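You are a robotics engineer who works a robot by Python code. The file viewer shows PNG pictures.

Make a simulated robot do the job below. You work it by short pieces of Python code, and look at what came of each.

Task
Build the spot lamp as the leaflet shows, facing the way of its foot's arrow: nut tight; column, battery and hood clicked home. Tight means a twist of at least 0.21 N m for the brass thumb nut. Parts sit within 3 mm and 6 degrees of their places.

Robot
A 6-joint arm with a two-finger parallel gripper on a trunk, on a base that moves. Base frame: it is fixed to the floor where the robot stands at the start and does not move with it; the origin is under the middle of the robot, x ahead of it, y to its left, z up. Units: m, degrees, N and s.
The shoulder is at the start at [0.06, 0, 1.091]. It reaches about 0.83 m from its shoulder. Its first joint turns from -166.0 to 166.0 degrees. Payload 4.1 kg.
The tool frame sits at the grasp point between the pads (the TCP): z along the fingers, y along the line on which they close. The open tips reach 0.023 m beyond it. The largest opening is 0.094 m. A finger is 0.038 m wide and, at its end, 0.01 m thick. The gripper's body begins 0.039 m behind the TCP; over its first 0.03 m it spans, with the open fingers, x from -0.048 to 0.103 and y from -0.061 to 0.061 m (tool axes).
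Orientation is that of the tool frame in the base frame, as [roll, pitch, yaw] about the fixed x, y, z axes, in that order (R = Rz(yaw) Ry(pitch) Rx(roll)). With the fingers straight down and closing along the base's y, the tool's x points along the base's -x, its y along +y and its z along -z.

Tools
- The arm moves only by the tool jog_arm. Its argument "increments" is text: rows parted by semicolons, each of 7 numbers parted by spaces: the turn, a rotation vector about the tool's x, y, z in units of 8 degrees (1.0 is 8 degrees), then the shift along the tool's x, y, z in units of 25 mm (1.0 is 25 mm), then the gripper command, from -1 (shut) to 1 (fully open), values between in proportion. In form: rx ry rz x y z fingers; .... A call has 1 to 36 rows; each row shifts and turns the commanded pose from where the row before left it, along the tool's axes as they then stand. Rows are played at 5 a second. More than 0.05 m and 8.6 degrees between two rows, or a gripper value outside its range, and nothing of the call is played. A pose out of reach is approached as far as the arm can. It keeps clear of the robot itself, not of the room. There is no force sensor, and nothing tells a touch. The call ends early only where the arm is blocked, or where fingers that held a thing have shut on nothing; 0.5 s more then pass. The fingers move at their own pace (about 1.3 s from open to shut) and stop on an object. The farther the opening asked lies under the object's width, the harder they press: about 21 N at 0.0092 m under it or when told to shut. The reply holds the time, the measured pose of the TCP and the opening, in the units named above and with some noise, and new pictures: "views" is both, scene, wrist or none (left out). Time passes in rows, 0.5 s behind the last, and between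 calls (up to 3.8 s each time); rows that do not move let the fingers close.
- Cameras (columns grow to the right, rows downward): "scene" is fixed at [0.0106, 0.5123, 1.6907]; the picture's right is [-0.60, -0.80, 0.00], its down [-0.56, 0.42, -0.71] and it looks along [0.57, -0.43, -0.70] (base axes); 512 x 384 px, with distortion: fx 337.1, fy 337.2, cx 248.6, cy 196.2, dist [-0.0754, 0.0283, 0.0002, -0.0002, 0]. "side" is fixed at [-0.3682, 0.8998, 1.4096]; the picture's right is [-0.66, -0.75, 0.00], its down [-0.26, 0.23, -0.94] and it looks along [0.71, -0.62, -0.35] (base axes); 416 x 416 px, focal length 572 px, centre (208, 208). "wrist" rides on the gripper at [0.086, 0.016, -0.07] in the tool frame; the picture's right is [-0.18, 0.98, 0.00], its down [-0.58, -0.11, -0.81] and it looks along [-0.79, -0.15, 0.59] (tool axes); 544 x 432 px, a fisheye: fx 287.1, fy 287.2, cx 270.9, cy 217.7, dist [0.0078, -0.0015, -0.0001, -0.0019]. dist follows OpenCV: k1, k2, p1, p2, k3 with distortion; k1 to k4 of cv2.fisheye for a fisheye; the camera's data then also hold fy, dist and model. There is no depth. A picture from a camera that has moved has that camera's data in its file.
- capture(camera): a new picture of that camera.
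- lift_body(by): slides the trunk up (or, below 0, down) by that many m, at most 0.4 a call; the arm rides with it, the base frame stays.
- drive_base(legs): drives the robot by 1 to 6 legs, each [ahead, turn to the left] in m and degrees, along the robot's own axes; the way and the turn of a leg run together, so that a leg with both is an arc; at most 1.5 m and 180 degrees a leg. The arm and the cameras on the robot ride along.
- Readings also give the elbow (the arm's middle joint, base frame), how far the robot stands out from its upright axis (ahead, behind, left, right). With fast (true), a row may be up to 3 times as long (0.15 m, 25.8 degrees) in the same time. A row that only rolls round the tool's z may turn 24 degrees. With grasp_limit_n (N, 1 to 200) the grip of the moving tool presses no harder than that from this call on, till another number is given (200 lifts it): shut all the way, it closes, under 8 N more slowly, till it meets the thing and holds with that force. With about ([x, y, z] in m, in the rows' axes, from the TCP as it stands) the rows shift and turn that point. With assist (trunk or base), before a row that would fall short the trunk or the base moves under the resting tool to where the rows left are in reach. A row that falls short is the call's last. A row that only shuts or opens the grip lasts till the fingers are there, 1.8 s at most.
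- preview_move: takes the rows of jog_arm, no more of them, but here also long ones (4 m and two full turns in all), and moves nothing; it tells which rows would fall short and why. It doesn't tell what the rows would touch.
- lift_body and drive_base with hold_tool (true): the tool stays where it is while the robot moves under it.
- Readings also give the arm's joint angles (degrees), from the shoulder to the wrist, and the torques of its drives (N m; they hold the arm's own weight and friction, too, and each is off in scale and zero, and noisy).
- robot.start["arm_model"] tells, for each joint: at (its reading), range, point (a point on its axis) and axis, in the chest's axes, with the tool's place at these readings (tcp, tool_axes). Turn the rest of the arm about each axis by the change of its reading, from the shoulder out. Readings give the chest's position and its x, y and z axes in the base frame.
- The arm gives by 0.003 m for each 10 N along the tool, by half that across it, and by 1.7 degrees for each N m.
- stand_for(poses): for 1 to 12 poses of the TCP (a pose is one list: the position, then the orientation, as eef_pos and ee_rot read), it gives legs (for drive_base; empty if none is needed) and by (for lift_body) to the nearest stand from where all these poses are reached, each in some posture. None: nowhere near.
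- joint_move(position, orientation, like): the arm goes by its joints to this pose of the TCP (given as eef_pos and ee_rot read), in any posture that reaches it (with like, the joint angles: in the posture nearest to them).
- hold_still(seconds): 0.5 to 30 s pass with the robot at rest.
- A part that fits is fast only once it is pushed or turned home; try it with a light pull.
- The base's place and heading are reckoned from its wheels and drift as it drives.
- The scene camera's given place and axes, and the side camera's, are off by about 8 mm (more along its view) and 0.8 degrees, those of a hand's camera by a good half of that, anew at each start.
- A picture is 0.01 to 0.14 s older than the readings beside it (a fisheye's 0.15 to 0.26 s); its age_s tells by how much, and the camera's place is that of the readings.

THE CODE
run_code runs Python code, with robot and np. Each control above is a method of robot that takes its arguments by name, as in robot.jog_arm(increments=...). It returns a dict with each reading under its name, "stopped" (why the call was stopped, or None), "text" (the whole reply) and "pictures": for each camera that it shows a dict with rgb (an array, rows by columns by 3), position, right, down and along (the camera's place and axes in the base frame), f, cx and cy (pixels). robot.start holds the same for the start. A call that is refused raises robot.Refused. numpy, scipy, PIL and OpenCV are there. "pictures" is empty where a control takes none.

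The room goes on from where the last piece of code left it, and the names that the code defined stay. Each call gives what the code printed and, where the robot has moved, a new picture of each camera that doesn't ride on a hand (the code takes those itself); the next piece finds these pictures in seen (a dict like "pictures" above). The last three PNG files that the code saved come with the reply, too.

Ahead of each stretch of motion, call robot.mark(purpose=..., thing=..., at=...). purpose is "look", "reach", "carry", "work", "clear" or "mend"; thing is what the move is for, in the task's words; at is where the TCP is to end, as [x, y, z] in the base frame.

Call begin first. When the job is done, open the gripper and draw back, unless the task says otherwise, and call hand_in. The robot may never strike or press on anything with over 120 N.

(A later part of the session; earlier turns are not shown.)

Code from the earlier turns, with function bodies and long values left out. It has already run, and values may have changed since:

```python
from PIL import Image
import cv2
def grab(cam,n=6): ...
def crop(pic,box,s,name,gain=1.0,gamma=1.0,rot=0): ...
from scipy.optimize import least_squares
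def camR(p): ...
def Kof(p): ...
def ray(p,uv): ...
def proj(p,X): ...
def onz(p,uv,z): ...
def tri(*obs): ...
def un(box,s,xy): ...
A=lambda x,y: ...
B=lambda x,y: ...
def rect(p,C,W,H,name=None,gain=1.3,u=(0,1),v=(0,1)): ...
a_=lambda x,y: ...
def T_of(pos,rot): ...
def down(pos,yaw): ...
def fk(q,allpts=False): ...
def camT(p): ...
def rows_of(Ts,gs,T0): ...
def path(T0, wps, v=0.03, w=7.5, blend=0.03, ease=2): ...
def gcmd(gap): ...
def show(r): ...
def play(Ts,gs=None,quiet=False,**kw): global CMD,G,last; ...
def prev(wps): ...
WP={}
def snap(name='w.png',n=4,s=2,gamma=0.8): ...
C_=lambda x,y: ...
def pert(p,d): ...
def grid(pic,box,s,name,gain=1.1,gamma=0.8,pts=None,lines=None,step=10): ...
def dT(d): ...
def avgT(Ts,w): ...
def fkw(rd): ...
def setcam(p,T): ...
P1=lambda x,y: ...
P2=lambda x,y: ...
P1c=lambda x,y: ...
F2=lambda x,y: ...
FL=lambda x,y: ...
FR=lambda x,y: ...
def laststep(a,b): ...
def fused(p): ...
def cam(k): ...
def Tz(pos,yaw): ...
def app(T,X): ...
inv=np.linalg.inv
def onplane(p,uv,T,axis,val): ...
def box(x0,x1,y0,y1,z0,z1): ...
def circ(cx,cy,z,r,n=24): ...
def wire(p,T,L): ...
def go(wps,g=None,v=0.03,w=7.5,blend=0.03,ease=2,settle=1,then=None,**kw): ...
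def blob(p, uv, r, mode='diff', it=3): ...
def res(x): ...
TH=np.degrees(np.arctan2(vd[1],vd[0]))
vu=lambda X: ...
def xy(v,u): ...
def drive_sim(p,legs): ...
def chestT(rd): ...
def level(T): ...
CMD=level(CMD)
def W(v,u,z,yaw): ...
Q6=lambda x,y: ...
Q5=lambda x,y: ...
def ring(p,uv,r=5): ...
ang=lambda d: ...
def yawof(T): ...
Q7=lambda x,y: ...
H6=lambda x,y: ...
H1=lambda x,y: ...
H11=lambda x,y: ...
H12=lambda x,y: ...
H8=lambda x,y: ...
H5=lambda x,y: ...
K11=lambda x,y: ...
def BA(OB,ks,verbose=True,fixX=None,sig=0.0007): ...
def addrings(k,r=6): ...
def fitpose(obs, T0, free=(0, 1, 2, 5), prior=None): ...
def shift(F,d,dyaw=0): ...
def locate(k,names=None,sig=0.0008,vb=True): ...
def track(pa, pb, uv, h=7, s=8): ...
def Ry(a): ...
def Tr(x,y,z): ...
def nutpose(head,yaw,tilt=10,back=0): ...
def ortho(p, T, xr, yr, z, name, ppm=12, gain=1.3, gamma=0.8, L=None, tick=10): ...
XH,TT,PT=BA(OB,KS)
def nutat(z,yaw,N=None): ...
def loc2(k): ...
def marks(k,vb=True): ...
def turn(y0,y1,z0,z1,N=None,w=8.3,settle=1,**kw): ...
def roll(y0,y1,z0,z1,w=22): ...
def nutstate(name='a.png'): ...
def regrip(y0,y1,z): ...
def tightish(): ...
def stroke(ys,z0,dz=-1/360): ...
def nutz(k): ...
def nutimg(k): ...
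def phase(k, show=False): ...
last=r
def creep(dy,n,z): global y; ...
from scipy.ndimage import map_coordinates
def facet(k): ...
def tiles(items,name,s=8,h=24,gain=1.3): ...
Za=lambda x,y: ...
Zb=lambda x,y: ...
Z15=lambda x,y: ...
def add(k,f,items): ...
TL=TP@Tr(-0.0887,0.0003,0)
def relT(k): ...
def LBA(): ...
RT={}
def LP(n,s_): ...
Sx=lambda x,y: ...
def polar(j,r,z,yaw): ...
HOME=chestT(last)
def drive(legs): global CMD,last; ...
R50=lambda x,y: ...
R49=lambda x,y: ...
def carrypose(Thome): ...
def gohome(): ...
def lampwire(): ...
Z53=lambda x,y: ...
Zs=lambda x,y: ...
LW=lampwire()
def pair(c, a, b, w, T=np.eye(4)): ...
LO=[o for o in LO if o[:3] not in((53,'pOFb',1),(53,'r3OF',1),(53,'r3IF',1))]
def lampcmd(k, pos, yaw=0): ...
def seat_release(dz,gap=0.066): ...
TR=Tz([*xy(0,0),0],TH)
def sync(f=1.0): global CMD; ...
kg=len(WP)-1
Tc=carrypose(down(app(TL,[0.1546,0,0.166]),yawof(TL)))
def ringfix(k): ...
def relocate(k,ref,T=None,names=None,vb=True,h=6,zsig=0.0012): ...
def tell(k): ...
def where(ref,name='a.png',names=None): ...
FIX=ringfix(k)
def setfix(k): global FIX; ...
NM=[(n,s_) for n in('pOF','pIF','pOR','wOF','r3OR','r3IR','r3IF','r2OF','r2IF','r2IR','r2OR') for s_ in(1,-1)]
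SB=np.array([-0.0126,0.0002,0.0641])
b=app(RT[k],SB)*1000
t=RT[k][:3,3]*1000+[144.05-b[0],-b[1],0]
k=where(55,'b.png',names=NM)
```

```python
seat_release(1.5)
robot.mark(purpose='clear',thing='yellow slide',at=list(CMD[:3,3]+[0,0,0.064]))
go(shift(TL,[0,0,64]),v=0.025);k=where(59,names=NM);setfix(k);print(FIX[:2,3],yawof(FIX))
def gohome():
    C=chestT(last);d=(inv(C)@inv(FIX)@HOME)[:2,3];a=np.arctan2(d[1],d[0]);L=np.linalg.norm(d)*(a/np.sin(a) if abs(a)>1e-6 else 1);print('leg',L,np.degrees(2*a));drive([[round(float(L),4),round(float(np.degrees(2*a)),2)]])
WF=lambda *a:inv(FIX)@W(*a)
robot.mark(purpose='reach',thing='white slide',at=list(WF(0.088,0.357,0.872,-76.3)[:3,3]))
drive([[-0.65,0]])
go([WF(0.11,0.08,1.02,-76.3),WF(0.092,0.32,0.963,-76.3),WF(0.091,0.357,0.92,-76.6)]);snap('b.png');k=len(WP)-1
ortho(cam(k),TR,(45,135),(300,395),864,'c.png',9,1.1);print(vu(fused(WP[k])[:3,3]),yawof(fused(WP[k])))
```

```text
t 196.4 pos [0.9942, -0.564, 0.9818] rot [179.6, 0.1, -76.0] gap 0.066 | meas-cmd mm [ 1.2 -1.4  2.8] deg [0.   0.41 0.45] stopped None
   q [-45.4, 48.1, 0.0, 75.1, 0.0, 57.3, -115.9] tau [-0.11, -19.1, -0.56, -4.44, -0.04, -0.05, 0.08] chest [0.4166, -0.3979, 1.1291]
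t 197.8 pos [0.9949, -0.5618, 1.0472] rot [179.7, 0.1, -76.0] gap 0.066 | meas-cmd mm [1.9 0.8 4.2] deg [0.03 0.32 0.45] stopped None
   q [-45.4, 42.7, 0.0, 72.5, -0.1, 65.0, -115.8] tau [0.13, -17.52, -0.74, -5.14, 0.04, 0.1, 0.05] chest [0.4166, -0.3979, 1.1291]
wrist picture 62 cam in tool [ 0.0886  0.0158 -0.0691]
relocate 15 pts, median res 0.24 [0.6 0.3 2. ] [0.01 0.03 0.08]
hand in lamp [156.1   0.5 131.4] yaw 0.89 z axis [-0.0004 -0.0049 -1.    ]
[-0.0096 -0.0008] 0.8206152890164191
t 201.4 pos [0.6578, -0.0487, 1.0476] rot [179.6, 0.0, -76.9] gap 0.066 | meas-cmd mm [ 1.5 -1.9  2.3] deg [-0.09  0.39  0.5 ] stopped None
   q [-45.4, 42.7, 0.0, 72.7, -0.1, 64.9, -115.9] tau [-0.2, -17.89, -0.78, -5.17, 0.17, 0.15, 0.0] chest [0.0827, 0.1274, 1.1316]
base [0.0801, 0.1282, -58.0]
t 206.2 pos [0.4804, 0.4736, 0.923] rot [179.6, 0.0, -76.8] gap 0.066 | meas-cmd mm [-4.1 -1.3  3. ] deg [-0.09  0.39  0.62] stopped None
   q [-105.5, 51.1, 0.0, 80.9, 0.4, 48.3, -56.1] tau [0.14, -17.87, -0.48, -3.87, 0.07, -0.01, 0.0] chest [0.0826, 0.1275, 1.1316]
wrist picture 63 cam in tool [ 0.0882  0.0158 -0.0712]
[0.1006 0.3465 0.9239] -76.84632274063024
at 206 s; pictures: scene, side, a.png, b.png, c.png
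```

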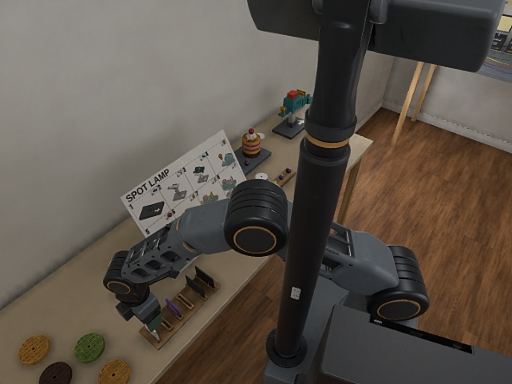

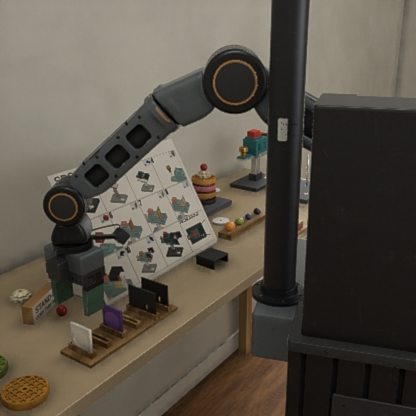

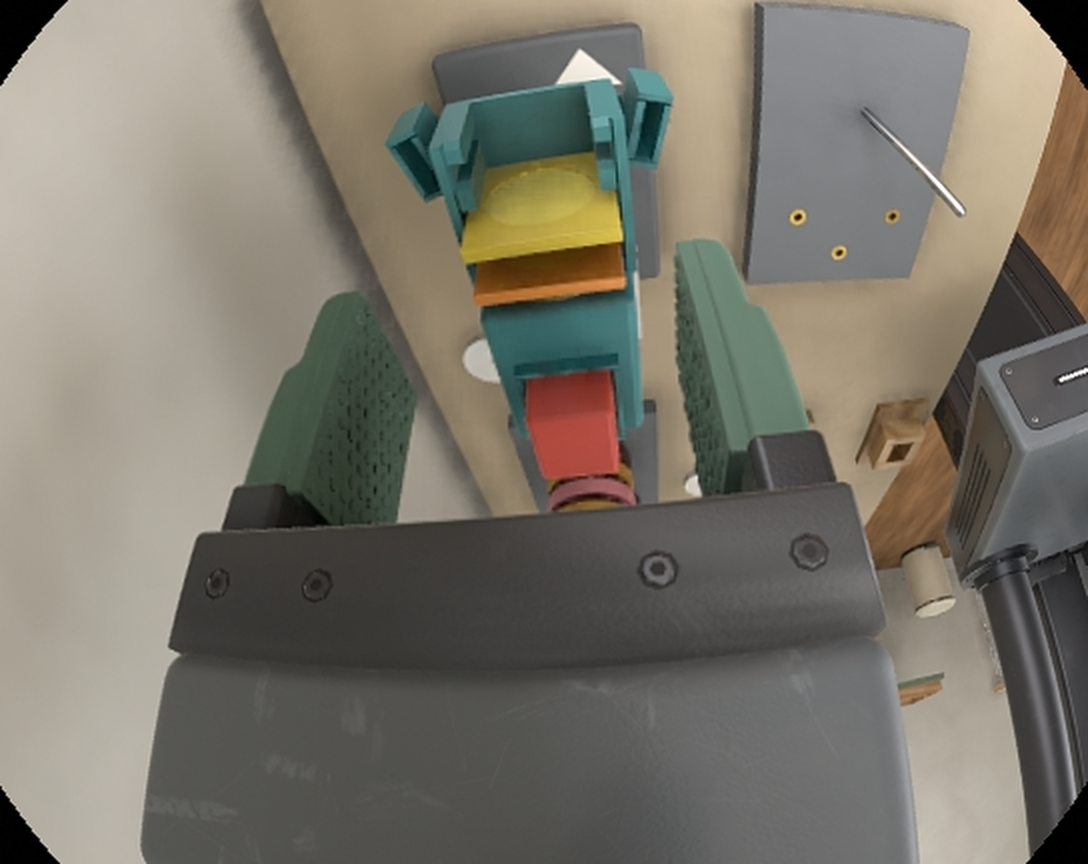

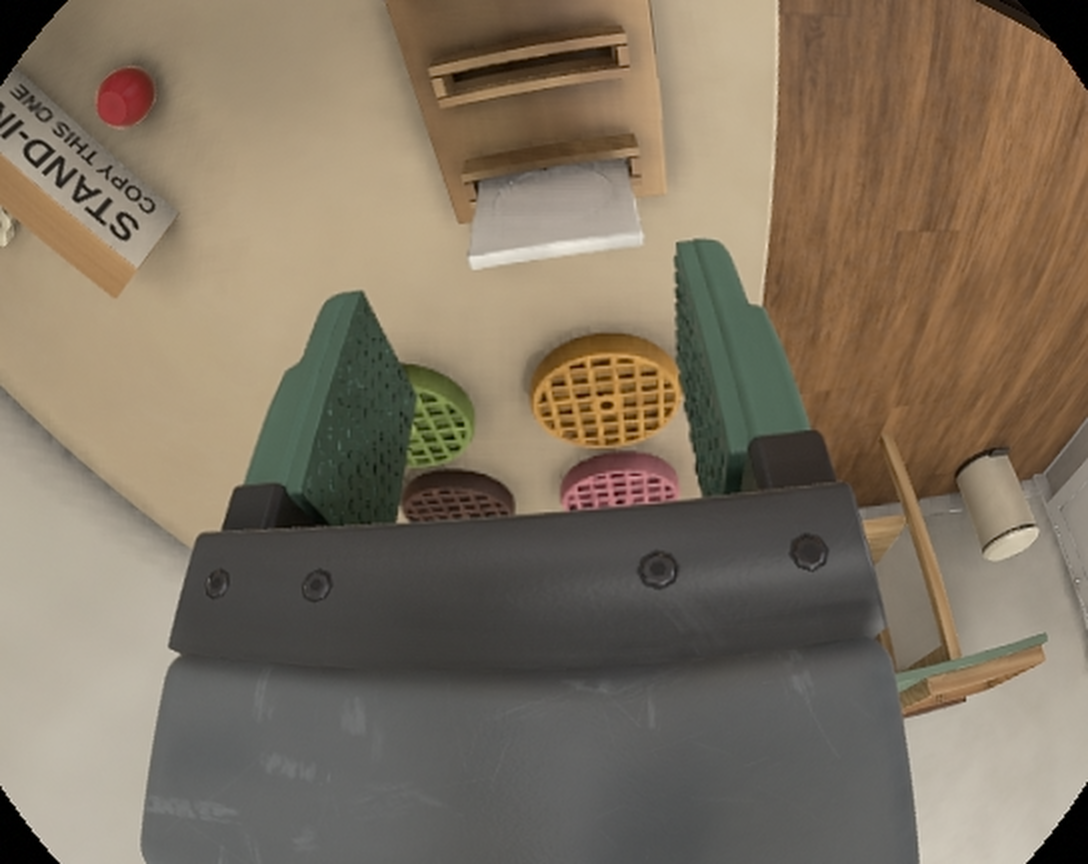

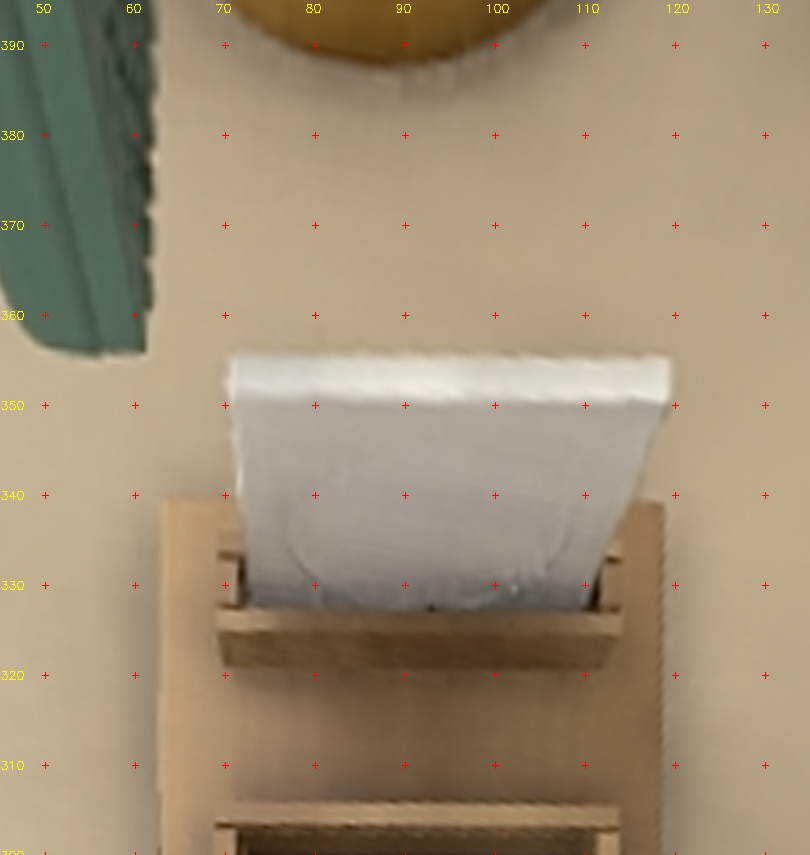

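```python
sync(0.85)
go(W(0.0949,0.3427,0.8725,-77.0),v=0.018,then=-1);snap('b.png');kg=len(WP)-1;print(vu(fused(WP[kg])[:3,3]))
assert 0.047<last['finger_gap']<0.051
robot.mark(purpose='carry',thing='white slide',at=list(app(TL,[0.1725,0,0.068])))
Tc=carrypose(down(app(TL,[0.1725,0,0.164]),yawof(TL)));print(vu(Tc[:3,3]))
go([W(0.0949,0.3427,0.96,-77),W(0.10,0.24,1.02,-77),W(0.12,-0.03,1.06,-77),Tc],settle=0)
gohome();snap('a.png');k=len(WP)-1
FIX=ringfix(k);relocate(k,59,names=NM);tell(k)
grid(WP[k],(170,0,350,225),5,'c.png',1.1,lines=wire(setcam(WP[k],RT[k]@XH),np.eye(4),LW),pts=[Zs(180,173),Zs(862,72),Zs(73,752),Zs(945,661),Zs(92,796),Zs(950,708)])
```

```text
sync [-4.7 -1.8  3.9]
t 209.0 pos [0.4756, 0.4694, 0.8721] rot [179.6, 0.1, -76.9] gap 0.0488 | meas-cmd mm [ 0.4  1.4 -0.4] deg [0.01 0.41 0.1 ] stopped None
   q [-105.4, 56.2, 0.0, 81.6, 0.4, 42.4, -56.3] tau [0.0, -18.22, -0.56, -3.69, 0.14, 0.01, 0.01] chest [0.0826, 0.1276, 1.1316]
wrist picture 64 cam in tool [ 0.0893  0.0156 -0.0696]
[0.0951 0.3424 0.8725]
[ 0.1419 -0.2186  1.0777]
t 214.4 pos [0.6553, -0.069, 1.0735] rot [179.8, 0.2, -78.3] gap 0.0488 | meas-cmd mm [ 2.1 -2.6 -4.2] deg [ 0.16  0.24 -0.04] stopped None
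   q [-43.1, 41.3, 0.0, 70.2, 0.1, 68.8, -116.8] tau [0.25, -18.47, -0.17, -4.83, 0.02, -0.1, 0.02] chest [0.0826, 0.1274, 1.1316]
leg 0.6268567774951669 2.178118765185666
t 218.0 pos [0.9996, -0.5867, 1.0756] rot [179.8, 0.3, -77.2] gap 0.0488 | meas-cmd mm [ 2.3 -0.9 -1.4] deg [ 0.25  0.26 -0.09] stopped None
   q [-43.2, 41.3, 0.0, 70.2, 0.1, 68.8, -116.7] tau [-0.48, -18.11, -0.35, -4.73, -0.02, -0.1, 0.14] chest [0.4229, -0.4036, 1.1307]
base [0.4257, -0.4052, -57.1]
wrist picture 65 cam in tool [ 0.086   0.0165 -0.0699]
rings (np.float32(39.2754), np.float64(0.0), np.float64(-14.0))
relocate 15 pts, median res 0.16 [-6.3 -1.5  2.2] [ 0.02  0.02 -1.25]
hand in lamp [173.9   1.9 159.8] yaw 0.16 z axis [-0.0034 -0.0032 -1.    ]
at 218 s; pictures: scene, side, b.png, a.png, c.png
```

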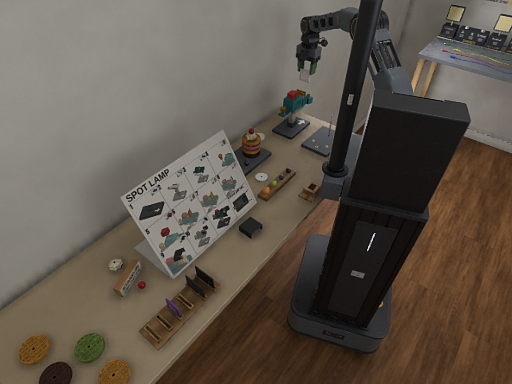

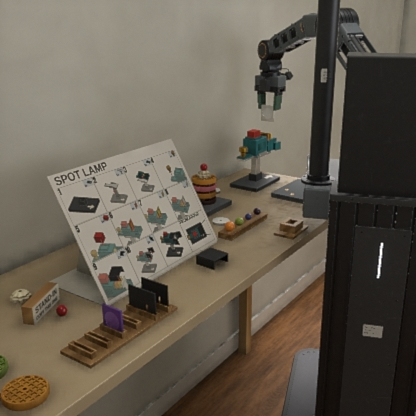

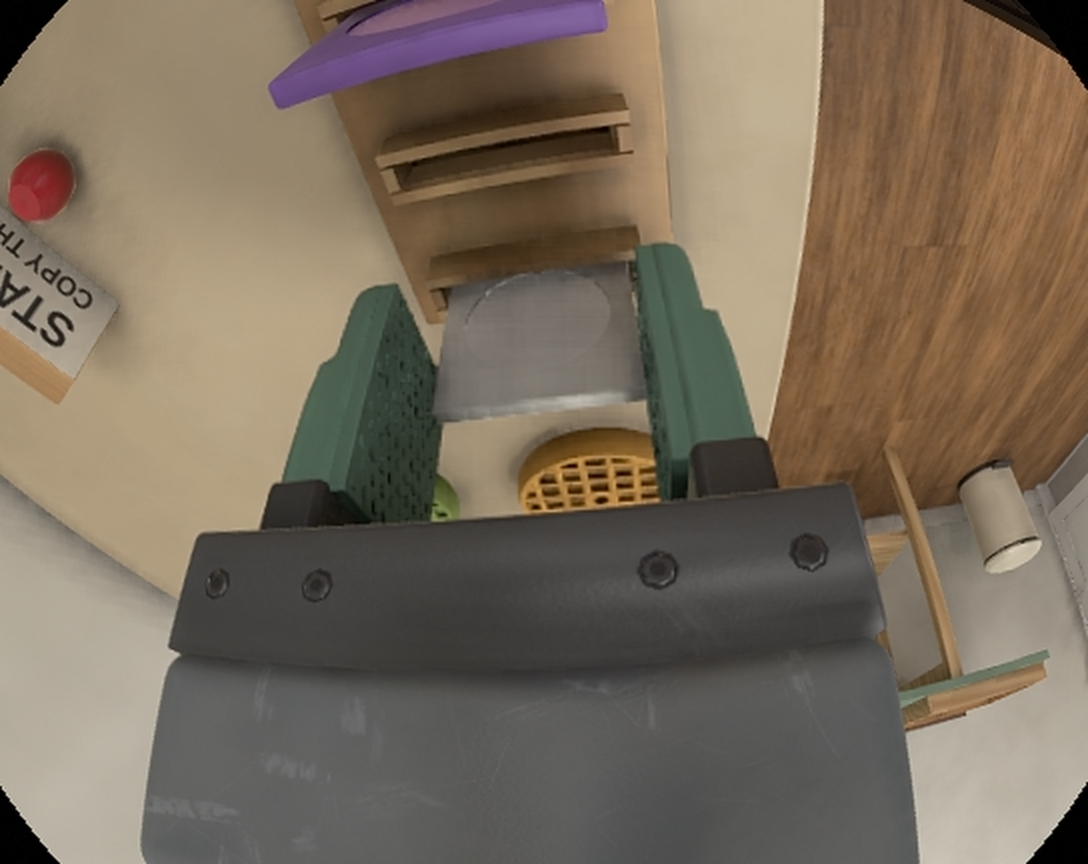

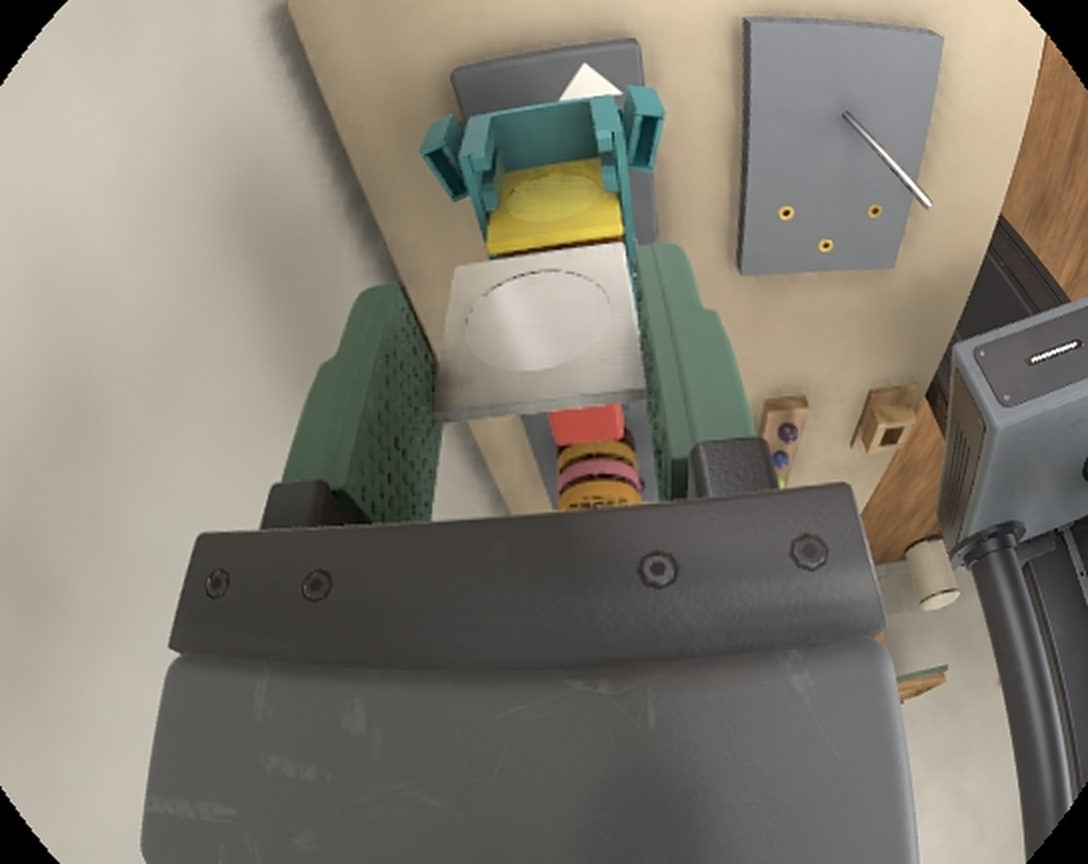

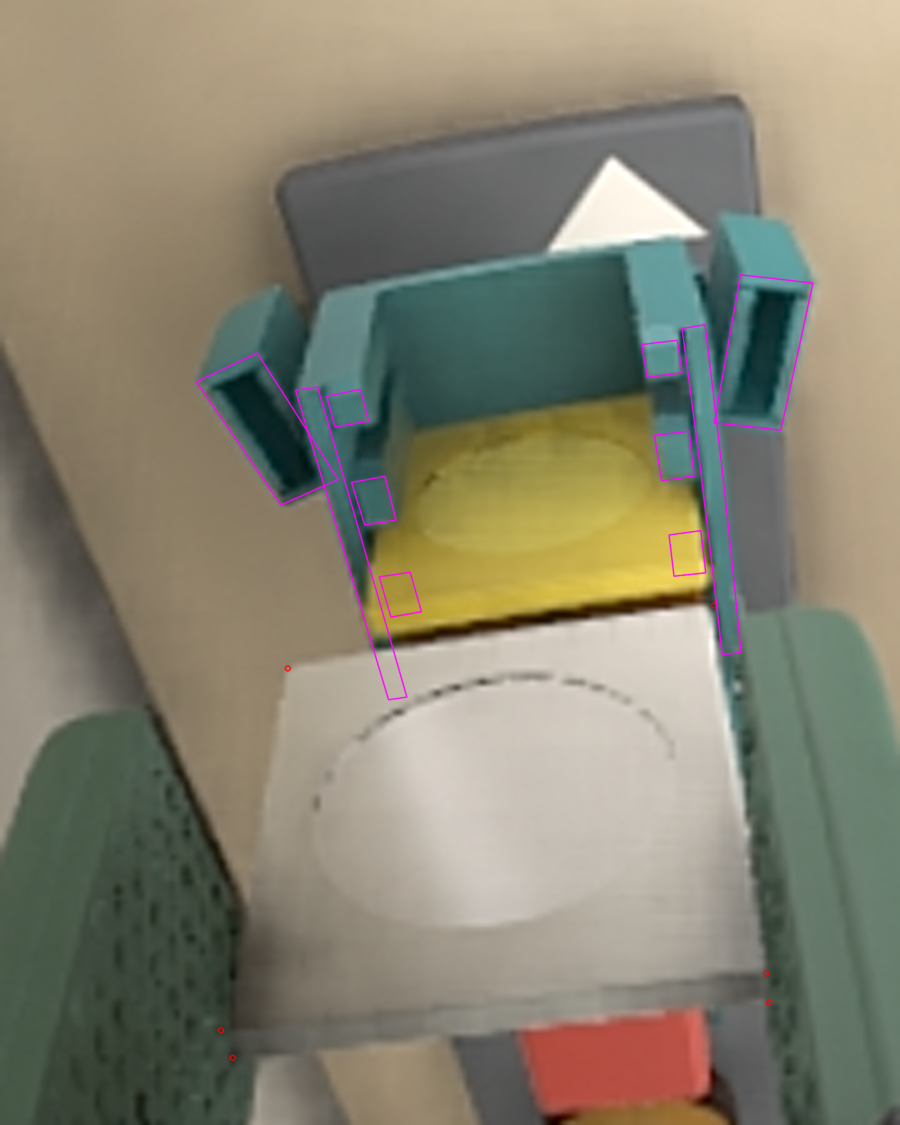

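```python
setfix(65)
NM=[(n,s_) for n in('pOF','pIF','pOR','wOF','r3OR','r3IR','r3IF') for s_ in(1,-1)]
SB=np.array([-0.0114,0.0002,0.0637])
go([lampcmd(65,[173.3,0.3,135],0.2),lampcmd(65,[173.3,0.3,108.5],0.2)],v=0.015,blend=0.012);k=where(60,names=NM)
b=app(RT[k],SB)*1000;print('slide bottom',b)
grid(WP[k],(170,40,360,160),6,'c.png',1.3,lines=wire(setcam(WP[k],RT[k]@XH),np.eye(4),LW))
assert abs(b[0]-161.9)<2 and abs(b[1])<2 and abs(yawof(RT[k]))<1
t=RT[k][:3,3]*1000+[161.9-b[0],-b[1],0]
go([lampcmd(k,[t[0],t[1],t[2]-3],0.2),lampcmd(k,[t[0],t[1],69.6],0.2)],v=0.008,blend=0.002);snap('b.png');print((inv(TL)@FIX@fused(WP[len(WP)-1]))[:3,3]*1000)
```

```text
t 219.6 pos [0.9974, -0.5866, 1.0237] rot [179.8, 0.3, -77.2] gap 0.0488 | meas-cmd mm [ 1.7 -1.  -1.9] deg [ 0.25  0.26 -0.13] stopped None
   q [-43.2, 44.4, 0.0, 73.9, 0.1, 62.0, -116.7] tau [-0.21, -17.73, -0.39, -4.5, 0.03, -0.1, 0.08] chest [0.4229, -0.4036, 1.1307]
wrist picture 66 cam in tool [ 0.0864  0.0167 -0.0699]
relocate 13 pts, median res 0.17 [-1.3 -0.2  1. ] [0.01 0.01 0.  ]
hand in lamp [172.3  -0.1 109.6] yaw 0.1 z axis [-0.0037 -0.0041 -1.    ]
slide bottom [160.6563  -0.6041  45.8969]
t 221.5 pos [0.9966, -0.5872, 0.9826] rot [179.7, 0.3, -77.2] gap 0.0488 | meas-cmd mm [ 0.1 -0.5 -3.1] deg [ 0.23  0.36 -0.22] stopped None
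   q [-43.2, 48.1, 0.0, 74.7, 0.1, 57.5, -116.7] tau [-0.47, -18.6, -0.47, -4.79, 0.05, -0.01, 0.11] chest [0.4229, -0.4036, 1.1307]
wrist picture 67 cam in tool [ 0.0877  0.0137 -0.0694]
[174.3725   0.5513  69.6532]
at 222 s; pictures: scene, side, a.png, c.png, b.png
```

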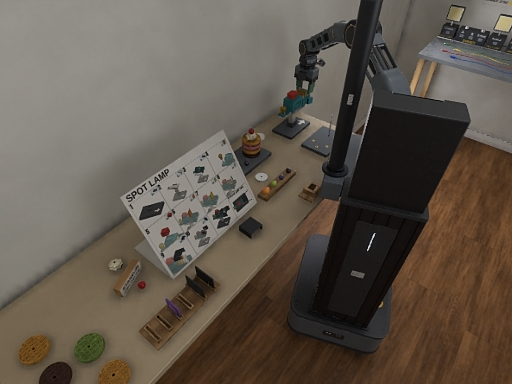

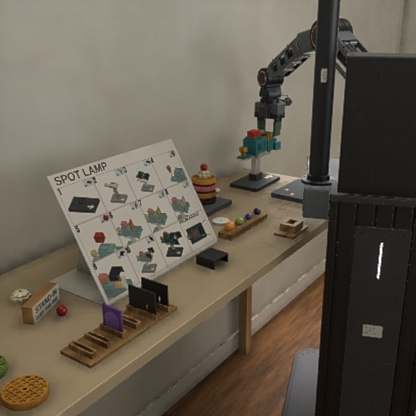

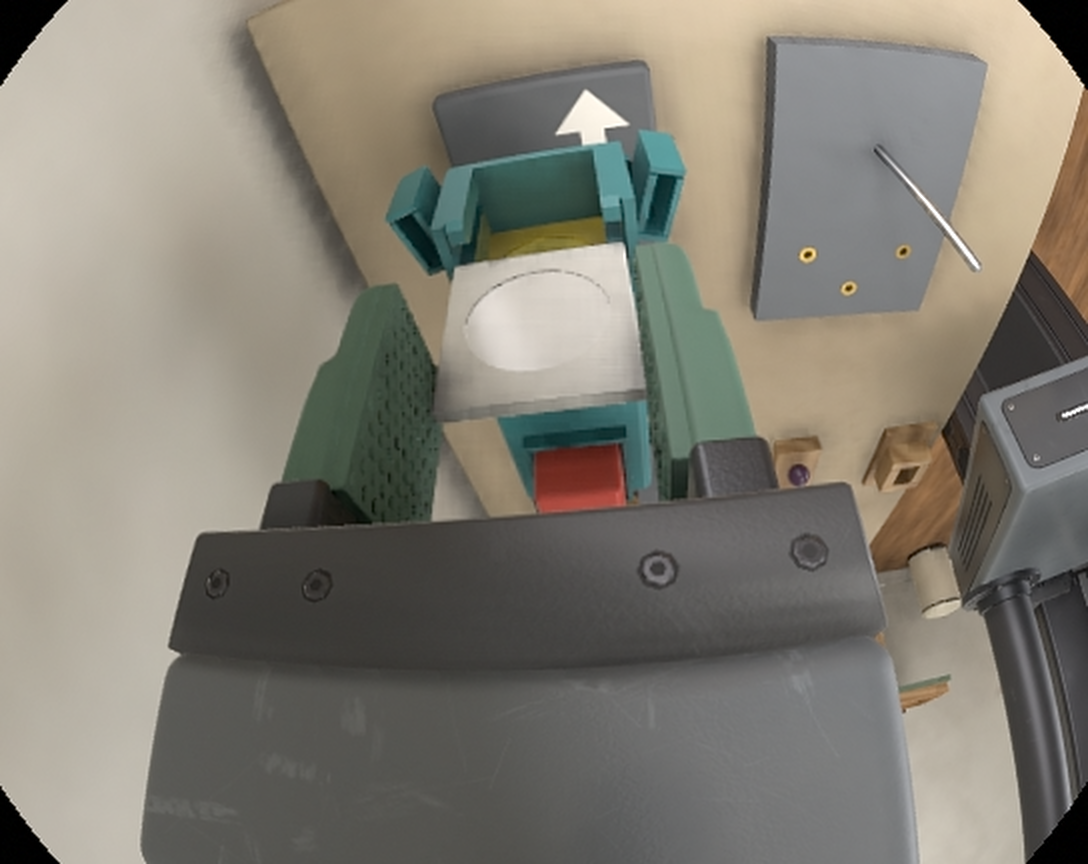

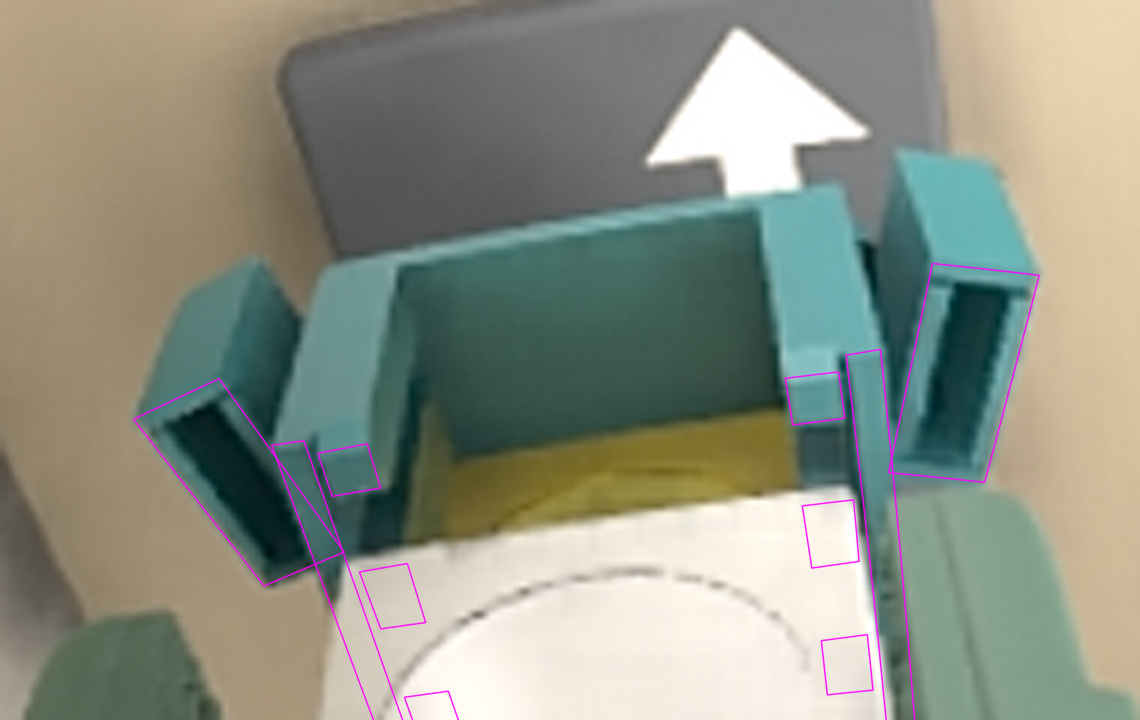

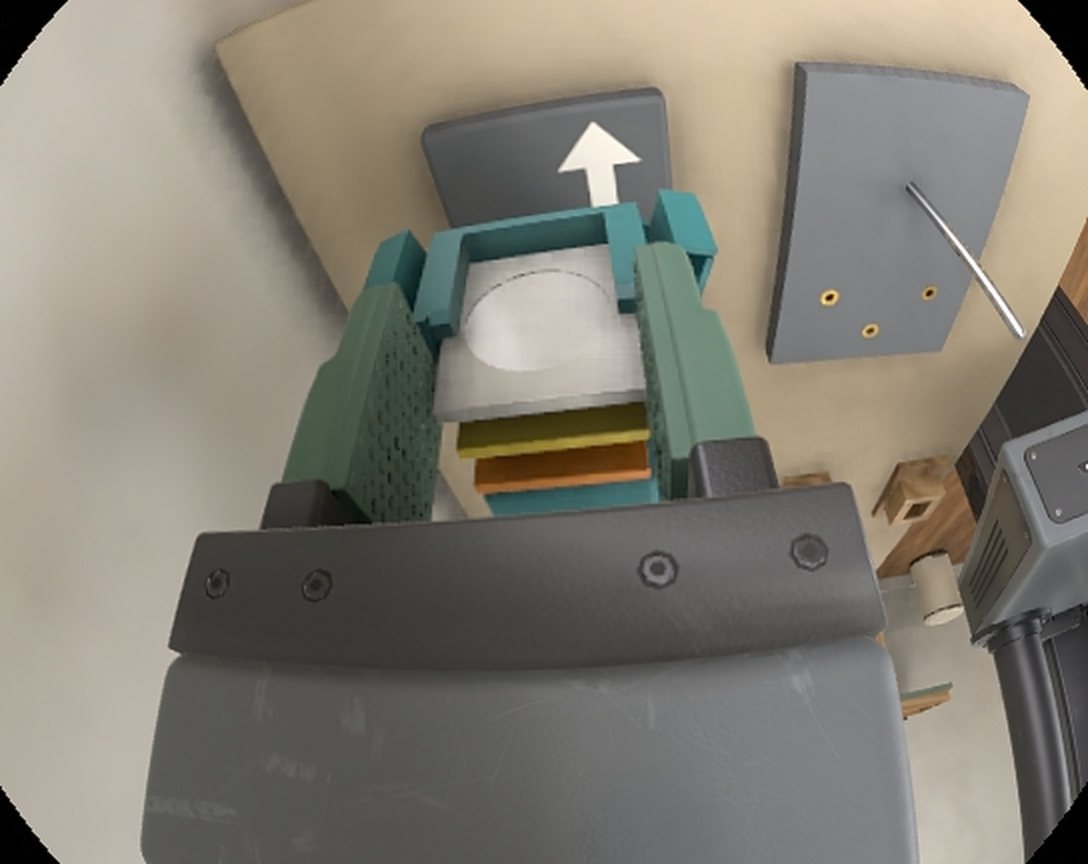

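```python
import inspect
seat_release(1.5)
T=shift(TL,[0,0,64]);robot.mark(purpose='clear',thing='white slide',at=T[:3,3].tolist())
go(T,v=0.025)
k=where(65,names=NM);setfix(k)
```

```text
t 222.8 pos [0.9978, -0.5873, 0.9809] rot [179.7, 0.3, -77.2] gap 0.066 | meas-cmd mm [ 1.3 -0.6 -3.3] deg [ 0.23  0.36 -0.22] stopped None
   q [-43.2, 48.2, 0.0, 74.7, 0.1, 57.4, -116.7] tau [0.04, -18.98, -0.53, -4.51, 0.06, 0.01, 0.03] chest [0.4229, -0.4037, 1.1307]
t 224.2 pos [0.9974, -0.5899, 1.0453] rot [179.7, 0.3, -77.2] gap 0.066 | meas-cmd mm [ 0.9 -3.2 -2.9] deg [ 0.23  0.36 -0.22] stopped None
   q [-43.0, 43.1, 0.0, 72.2, 0.1, 65.0, -116.9] tau [-0.25, -17.6, -0.59, -4.86, 0.09, 0.07, 0.04] chest [0.4229, -0.4036, 1.1307]
wrist picture 68 cam in tool [ 0.0861  0.0154 -0.0709]
relocate 8 pts, median res 0.08 [-0.9  0.   1.9] [0.   0.04 0.02]
hand in lamp [175.5   0.  130.7] yaw 0.07 z axis [-0.0031 -0.0046 -1.    ]
at 224 s; pictures: scene, side, a.png
```

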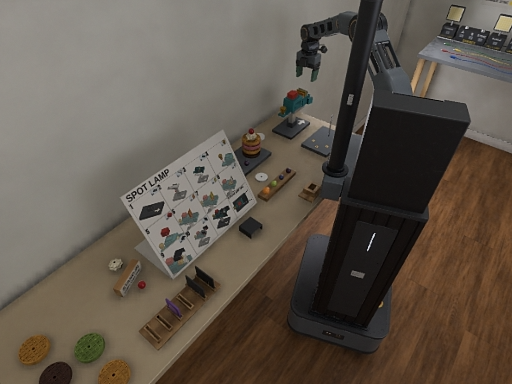

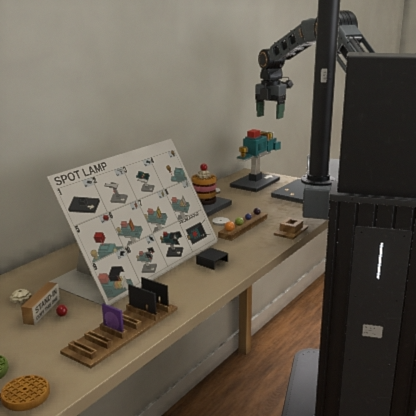

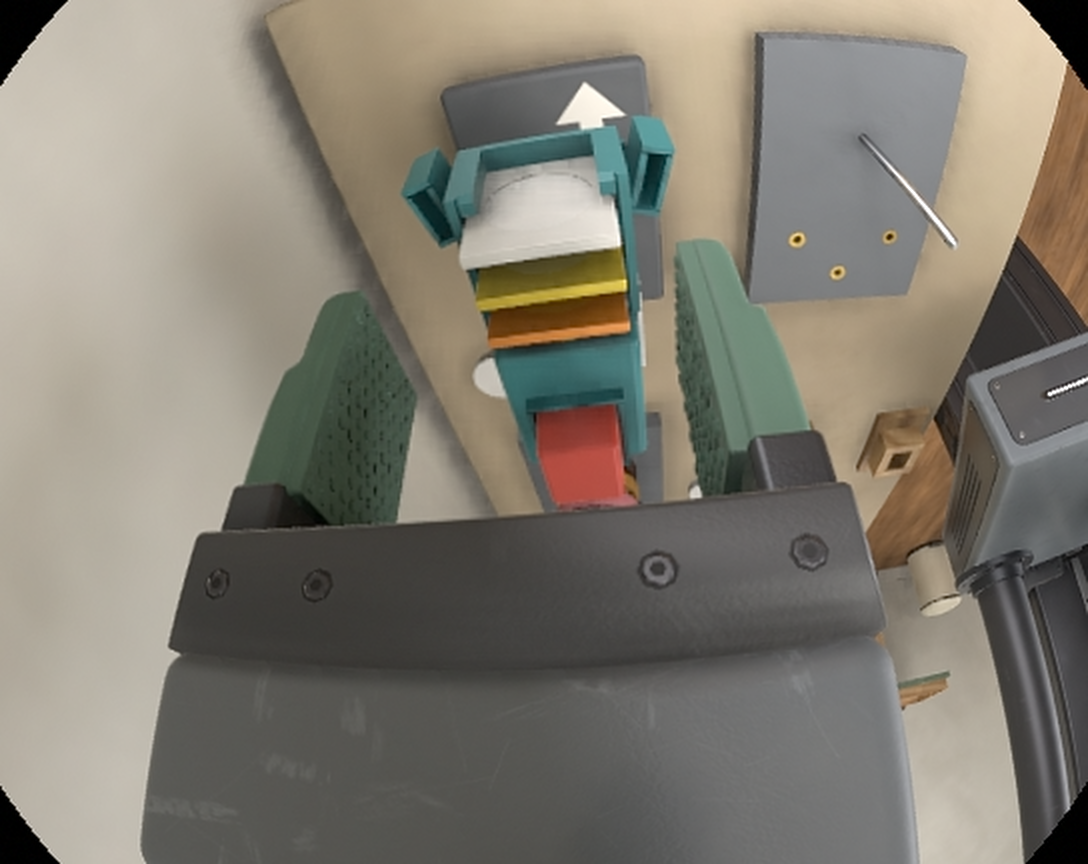

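```python
c=setcam(WP[68],RT[68]@XH)
L=[]
for x in (126.45,144.05,161.9):
    L.append(proj(c,np.array([[x-2,-25,60],[x+2,-25,60],[x+2,25,60],[x-2,25,60],[x-2,-25,60]])/1000))
grid(WP[68],(190,45,350,205),6,'a.png',lines=L)
for k in WP:
    F=fused(WP[k]);print(k,np.round(vu(F[:3,3]),3),round(F[2,3],3),round(yawof(F)))
sd=grab('side',8);sc=grab('scene',8)
grid(sd,(90,200,240,310),7,'b.png',gain=1.5)
grid(sc,(160,180,280,280),8,'c.png',gain=1.6)
```

```text
0 [-0.148 -0.27   1.07 ] 1.07 -180
1 [-0.022 -0.345  1.022] 1.022 -118
2 [ 0.052 -0.389  0.964] 0.964 -74
3 [ 0.05  -0.387  0.906] 0.906 -75
4 [ 0.051 -0.385  0.975] 0.975 -75
5 [ 0.286 -0.755  1.024] 1.024 -80
6 [ 0.358 -0.705  0.986] 0.986 -77
7 [ 0.359 -0.7    0.943] 0.943 -76
8 [ 0.357 -0.701  0.916] 0.916 -76
9 [ 0.358 -0.701  0.91 ] 0.91 -76
10 [ 0.357 -0.701  0.911] 0.911 -76
11 [ 0.272 -0.578  0.963] 0.963 -112
12 [ 0.197 -0.51   0.914] 0.914 -165
13 [ 0.197 -0.51   0.842] 0.842 -166
14 [ 0.321 -0.636  1.009] 1.009 -100
15 [ 0.356 -0.683  0.982] 0.982 -76
16 [ 0.358 -0.682  0.974] 0.974 -76
17 [ 0.357 -0.681  0.966] 0.966 -76
18 [ 0.358 -0.681  0.956] 0.956 -76
19 [ 0.335 -0.545  0.879] 0.879 -94
20 [ 0.333 -0.551  0.834] 0.834 -94
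21 [ 0.357 -0.612  0.973] 0.973 -25
22 [ 0.356 -0.61   0.967] 0.967 -24
23 [ 0.355 -0.611  0.966] 0.966 -24
24 [ 0.36  -0.61   0.962] 0.962 -144
25 [ 0.358 -0.614  0.959] 0.959 126
26 [ 0.354 -0.614  0.958] 0.958 36
27 [ 0.357 -0.613  0.959] 0.959 -24
28 [ 0.357 -0.612  0.958] 0.958 156
29 [ 0.357 -0.612  0.958] 0.958 24
30 [ 0.357 -0.612  0.957] 0.957 -6
31 [ 0.357 -0.612  0.957] 0.957 24
32 [ 0.357 -0.612  0.957] 0.957 24
33 [ 0.357 -0.612  0.956] 0.956 24
34 [ 0.357 -0.612  0.958] 0.958 -115
35 [ 0.356 -0.612  0.958] 0.958 -145
36 [ 0.357 -0.611  0.958] 0.958 -171
37 [ 0.358 -0.612  0.959] 0.959 169
38 [ 0.358 -0.612  0.959] 0.959 169
39 [ 0.357 -0.612  0.96 ] 0.96 156
40 [ 0.357 -0.612  0.96 ] 0.96 152
41 [ 0.357 -0.612  0.96 ] 0.96 149
42 [ 0.357 -0.611  0.96 ] 0.96 148
43 [ 0.054 -0.704  0.885] 0.885 -143
44 [ 0.056 -0.705  0.833] 0.833 -142
45 [ 0.357 -0.68   1.021] 1.021 -166
46 [ 0.358 -0.68   1.003] 1.003 -166
47 [ 0.358 -0.68   1.003] 1.003 -166
48 [ 0.358 -0.679  1.002] 1.002 -166
49 [ 0.142 -0.013  1.034] 1.034 -155
50 [0.084 0.234 0.924] 0.924 -76
51 [0.09  0.237 0.871] 0.871 -76
52 [ 0.167 -0.215  1.049] 1.049 -74
53 [ 0.351 -0.747  1.083] 1.083 -76
54 [ 0.358 -0.753  1.022] 1.022 -76
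55 [ 0.359 -0.755  0.982] 0.982 -76
56 [ 0.358 -0.755  1.046] 1.046 -76
57 [0.084 0.318 0.924] 0.924 -76
58 [0.093 0.312 0.873] 0.873 -76
59 [ 0.35  -0.784  1.079] 1.079 -77
60 [ 0.356 -0.783  1.022] 1.022 -77
61 [ 0.356 -0.782  0.983] 0.983 -76
62 [ 0.357 -0.782  1.047] 1.047 -76
63 [0.101 0.347 0.924] 0.924 -77
64 [0.095 0.342 0.872] 0.872 -77
65 [ 0.355 -0.806  1.075] 1.075 -77
66 [ 0.353 -0.806  1.024] 1.024 -77
67 [ 0.354 -0.807  0.983] 0.983 -77
68 [ 0.353 -0.809  1.046] 1.046 -77
at 224 s; pictures: a.png, b.png, c.png
```

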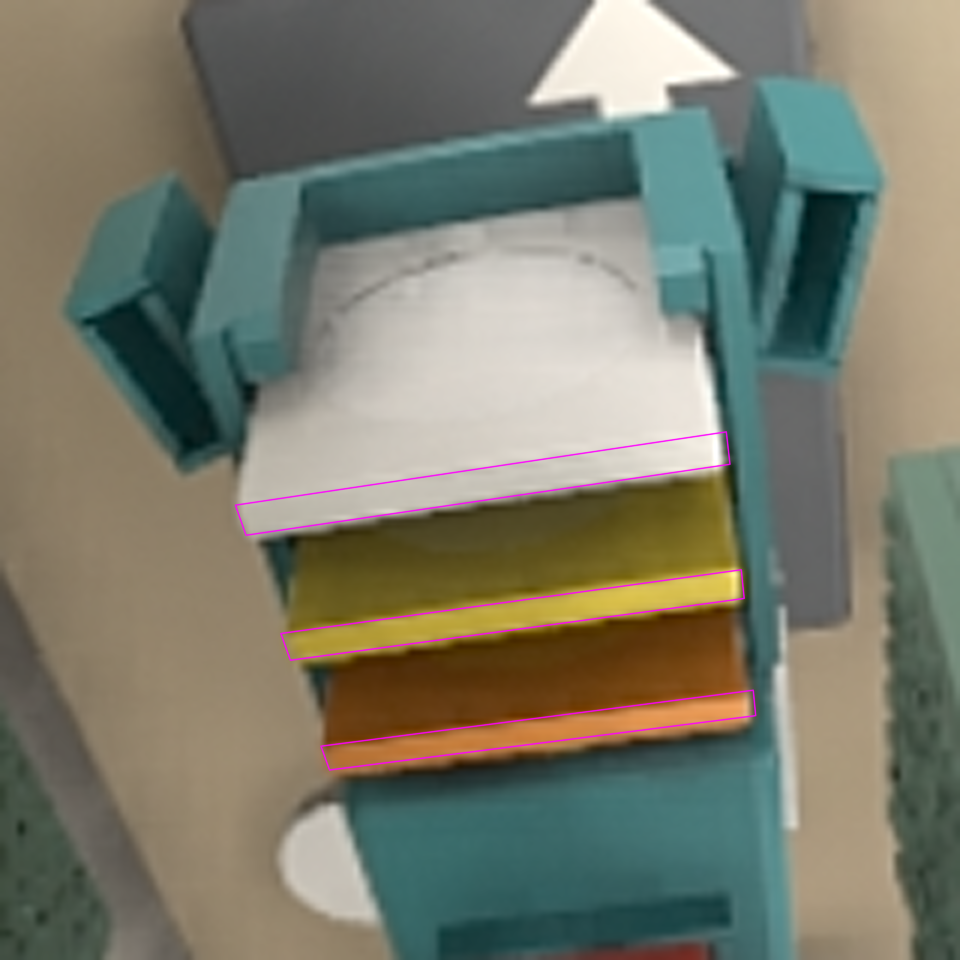

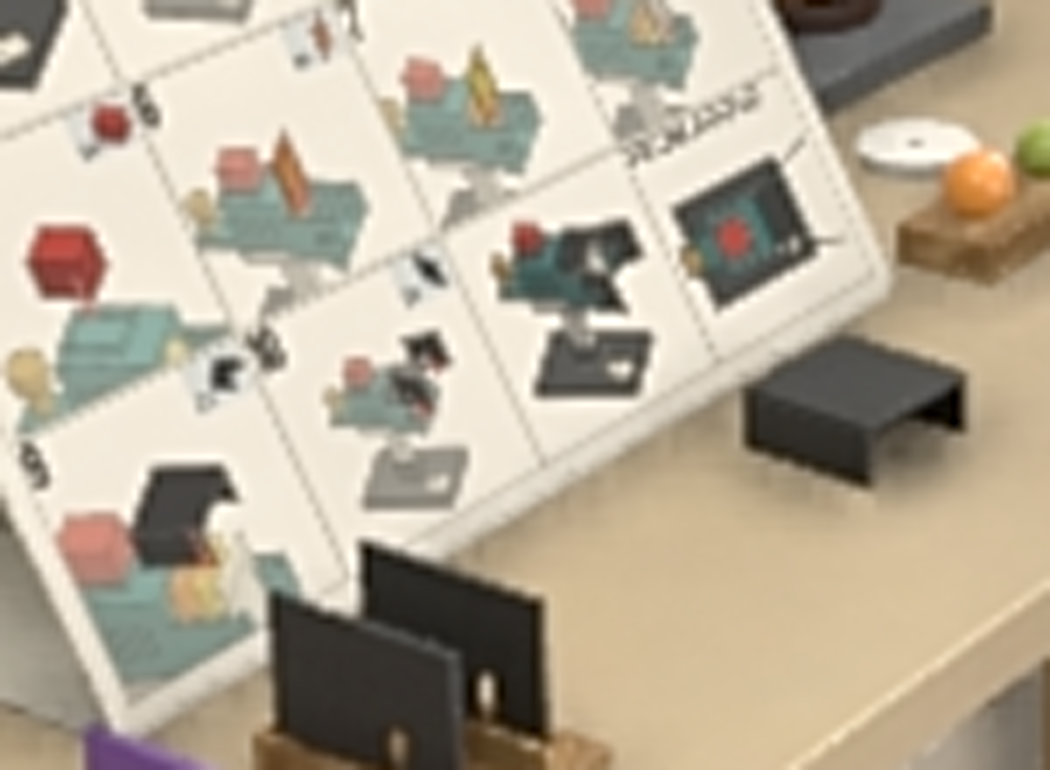

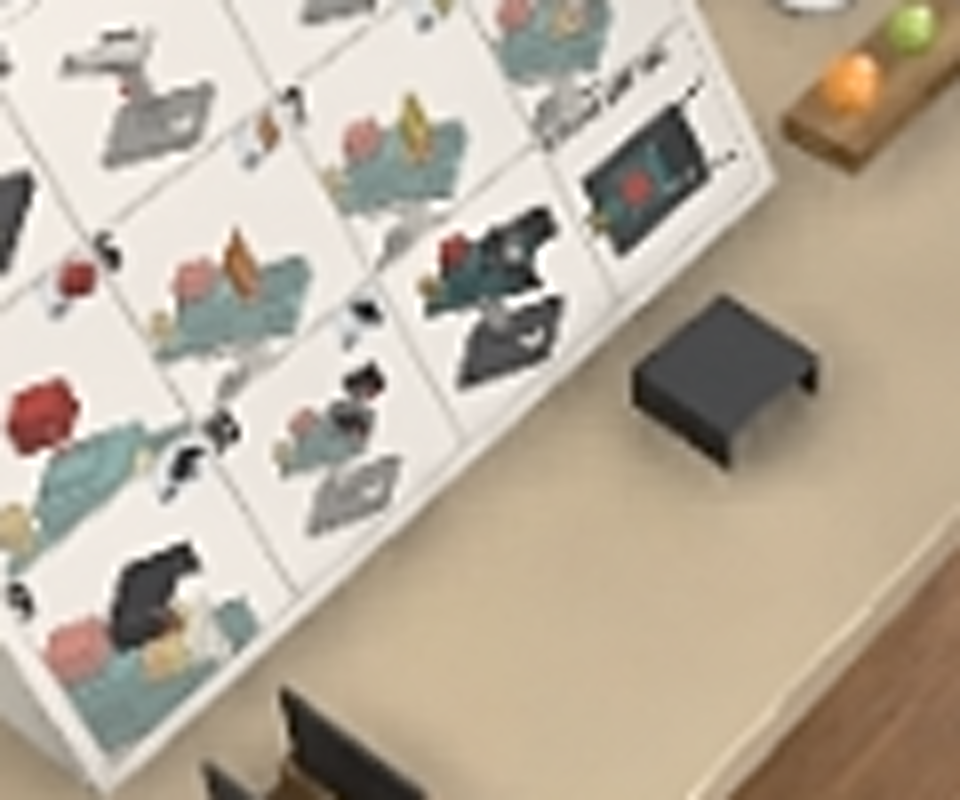

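```python
ims=[]
for k in (0,1,49,52):
    c=setcam(WP[k],fused(WP[k])@XH);u=proj(c,np.array([*xy(0.118,-0.09),0.8235]));print(k,u)
    ims.append(np.asarray(WP[k]['rgb']).astype(np.uint8))
Image.fromarray(np.vstack([np.hstack(ims[:2]),np.hstack(ims[2:])])).save('a.png')
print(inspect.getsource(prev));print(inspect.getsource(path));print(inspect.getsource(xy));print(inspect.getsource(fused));print(TR);print(HOME);print(FIX)
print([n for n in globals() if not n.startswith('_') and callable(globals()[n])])
```

```text
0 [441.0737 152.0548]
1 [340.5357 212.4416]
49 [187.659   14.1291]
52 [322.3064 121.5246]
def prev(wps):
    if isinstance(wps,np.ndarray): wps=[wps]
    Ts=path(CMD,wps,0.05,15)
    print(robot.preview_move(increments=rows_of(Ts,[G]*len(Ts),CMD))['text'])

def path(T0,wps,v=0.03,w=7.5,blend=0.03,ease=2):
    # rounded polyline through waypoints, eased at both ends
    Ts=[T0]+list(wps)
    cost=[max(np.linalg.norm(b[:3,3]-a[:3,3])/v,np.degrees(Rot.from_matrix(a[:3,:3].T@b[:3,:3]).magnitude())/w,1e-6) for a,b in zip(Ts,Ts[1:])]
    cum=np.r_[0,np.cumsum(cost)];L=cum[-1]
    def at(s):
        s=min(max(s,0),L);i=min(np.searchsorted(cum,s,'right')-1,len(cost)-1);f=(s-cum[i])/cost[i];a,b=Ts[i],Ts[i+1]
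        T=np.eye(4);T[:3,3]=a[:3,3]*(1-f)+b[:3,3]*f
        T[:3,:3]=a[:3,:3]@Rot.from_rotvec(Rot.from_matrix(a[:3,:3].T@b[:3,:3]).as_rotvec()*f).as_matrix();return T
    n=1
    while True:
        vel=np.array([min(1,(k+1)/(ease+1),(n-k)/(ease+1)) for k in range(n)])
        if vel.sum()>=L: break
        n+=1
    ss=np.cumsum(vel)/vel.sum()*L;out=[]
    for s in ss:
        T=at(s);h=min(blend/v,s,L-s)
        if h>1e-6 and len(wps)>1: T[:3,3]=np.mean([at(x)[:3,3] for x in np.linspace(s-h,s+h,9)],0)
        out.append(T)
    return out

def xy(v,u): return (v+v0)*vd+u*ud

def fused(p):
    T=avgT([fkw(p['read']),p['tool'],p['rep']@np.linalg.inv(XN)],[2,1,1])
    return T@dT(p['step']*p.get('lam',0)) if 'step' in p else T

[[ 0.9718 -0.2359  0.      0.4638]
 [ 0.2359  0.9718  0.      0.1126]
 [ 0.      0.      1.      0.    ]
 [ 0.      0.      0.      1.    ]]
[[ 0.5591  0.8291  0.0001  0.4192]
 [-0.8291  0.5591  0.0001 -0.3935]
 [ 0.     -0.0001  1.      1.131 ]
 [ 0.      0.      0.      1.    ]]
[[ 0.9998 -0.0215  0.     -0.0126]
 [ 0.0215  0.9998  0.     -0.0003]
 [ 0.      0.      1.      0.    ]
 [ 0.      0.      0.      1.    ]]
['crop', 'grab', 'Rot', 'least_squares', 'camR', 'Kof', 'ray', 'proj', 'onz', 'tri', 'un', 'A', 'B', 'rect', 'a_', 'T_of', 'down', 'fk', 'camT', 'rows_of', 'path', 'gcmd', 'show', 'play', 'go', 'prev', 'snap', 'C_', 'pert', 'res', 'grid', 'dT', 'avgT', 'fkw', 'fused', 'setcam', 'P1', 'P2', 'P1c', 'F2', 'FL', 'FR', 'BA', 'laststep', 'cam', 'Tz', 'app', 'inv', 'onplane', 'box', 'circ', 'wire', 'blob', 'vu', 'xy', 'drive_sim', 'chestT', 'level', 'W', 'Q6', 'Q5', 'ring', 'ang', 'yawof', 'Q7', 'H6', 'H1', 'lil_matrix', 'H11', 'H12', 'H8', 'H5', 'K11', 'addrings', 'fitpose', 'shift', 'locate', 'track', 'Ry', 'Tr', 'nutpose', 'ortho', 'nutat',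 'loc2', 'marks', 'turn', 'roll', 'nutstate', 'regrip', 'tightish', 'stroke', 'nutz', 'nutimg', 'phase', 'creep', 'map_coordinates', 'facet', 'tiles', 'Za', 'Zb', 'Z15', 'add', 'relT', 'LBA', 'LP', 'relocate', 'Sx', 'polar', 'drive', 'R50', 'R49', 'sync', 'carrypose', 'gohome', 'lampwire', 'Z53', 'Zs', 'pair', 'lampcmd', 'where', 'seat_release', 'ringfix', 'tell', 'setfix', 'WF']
at 224 s; pictures: a.png
```

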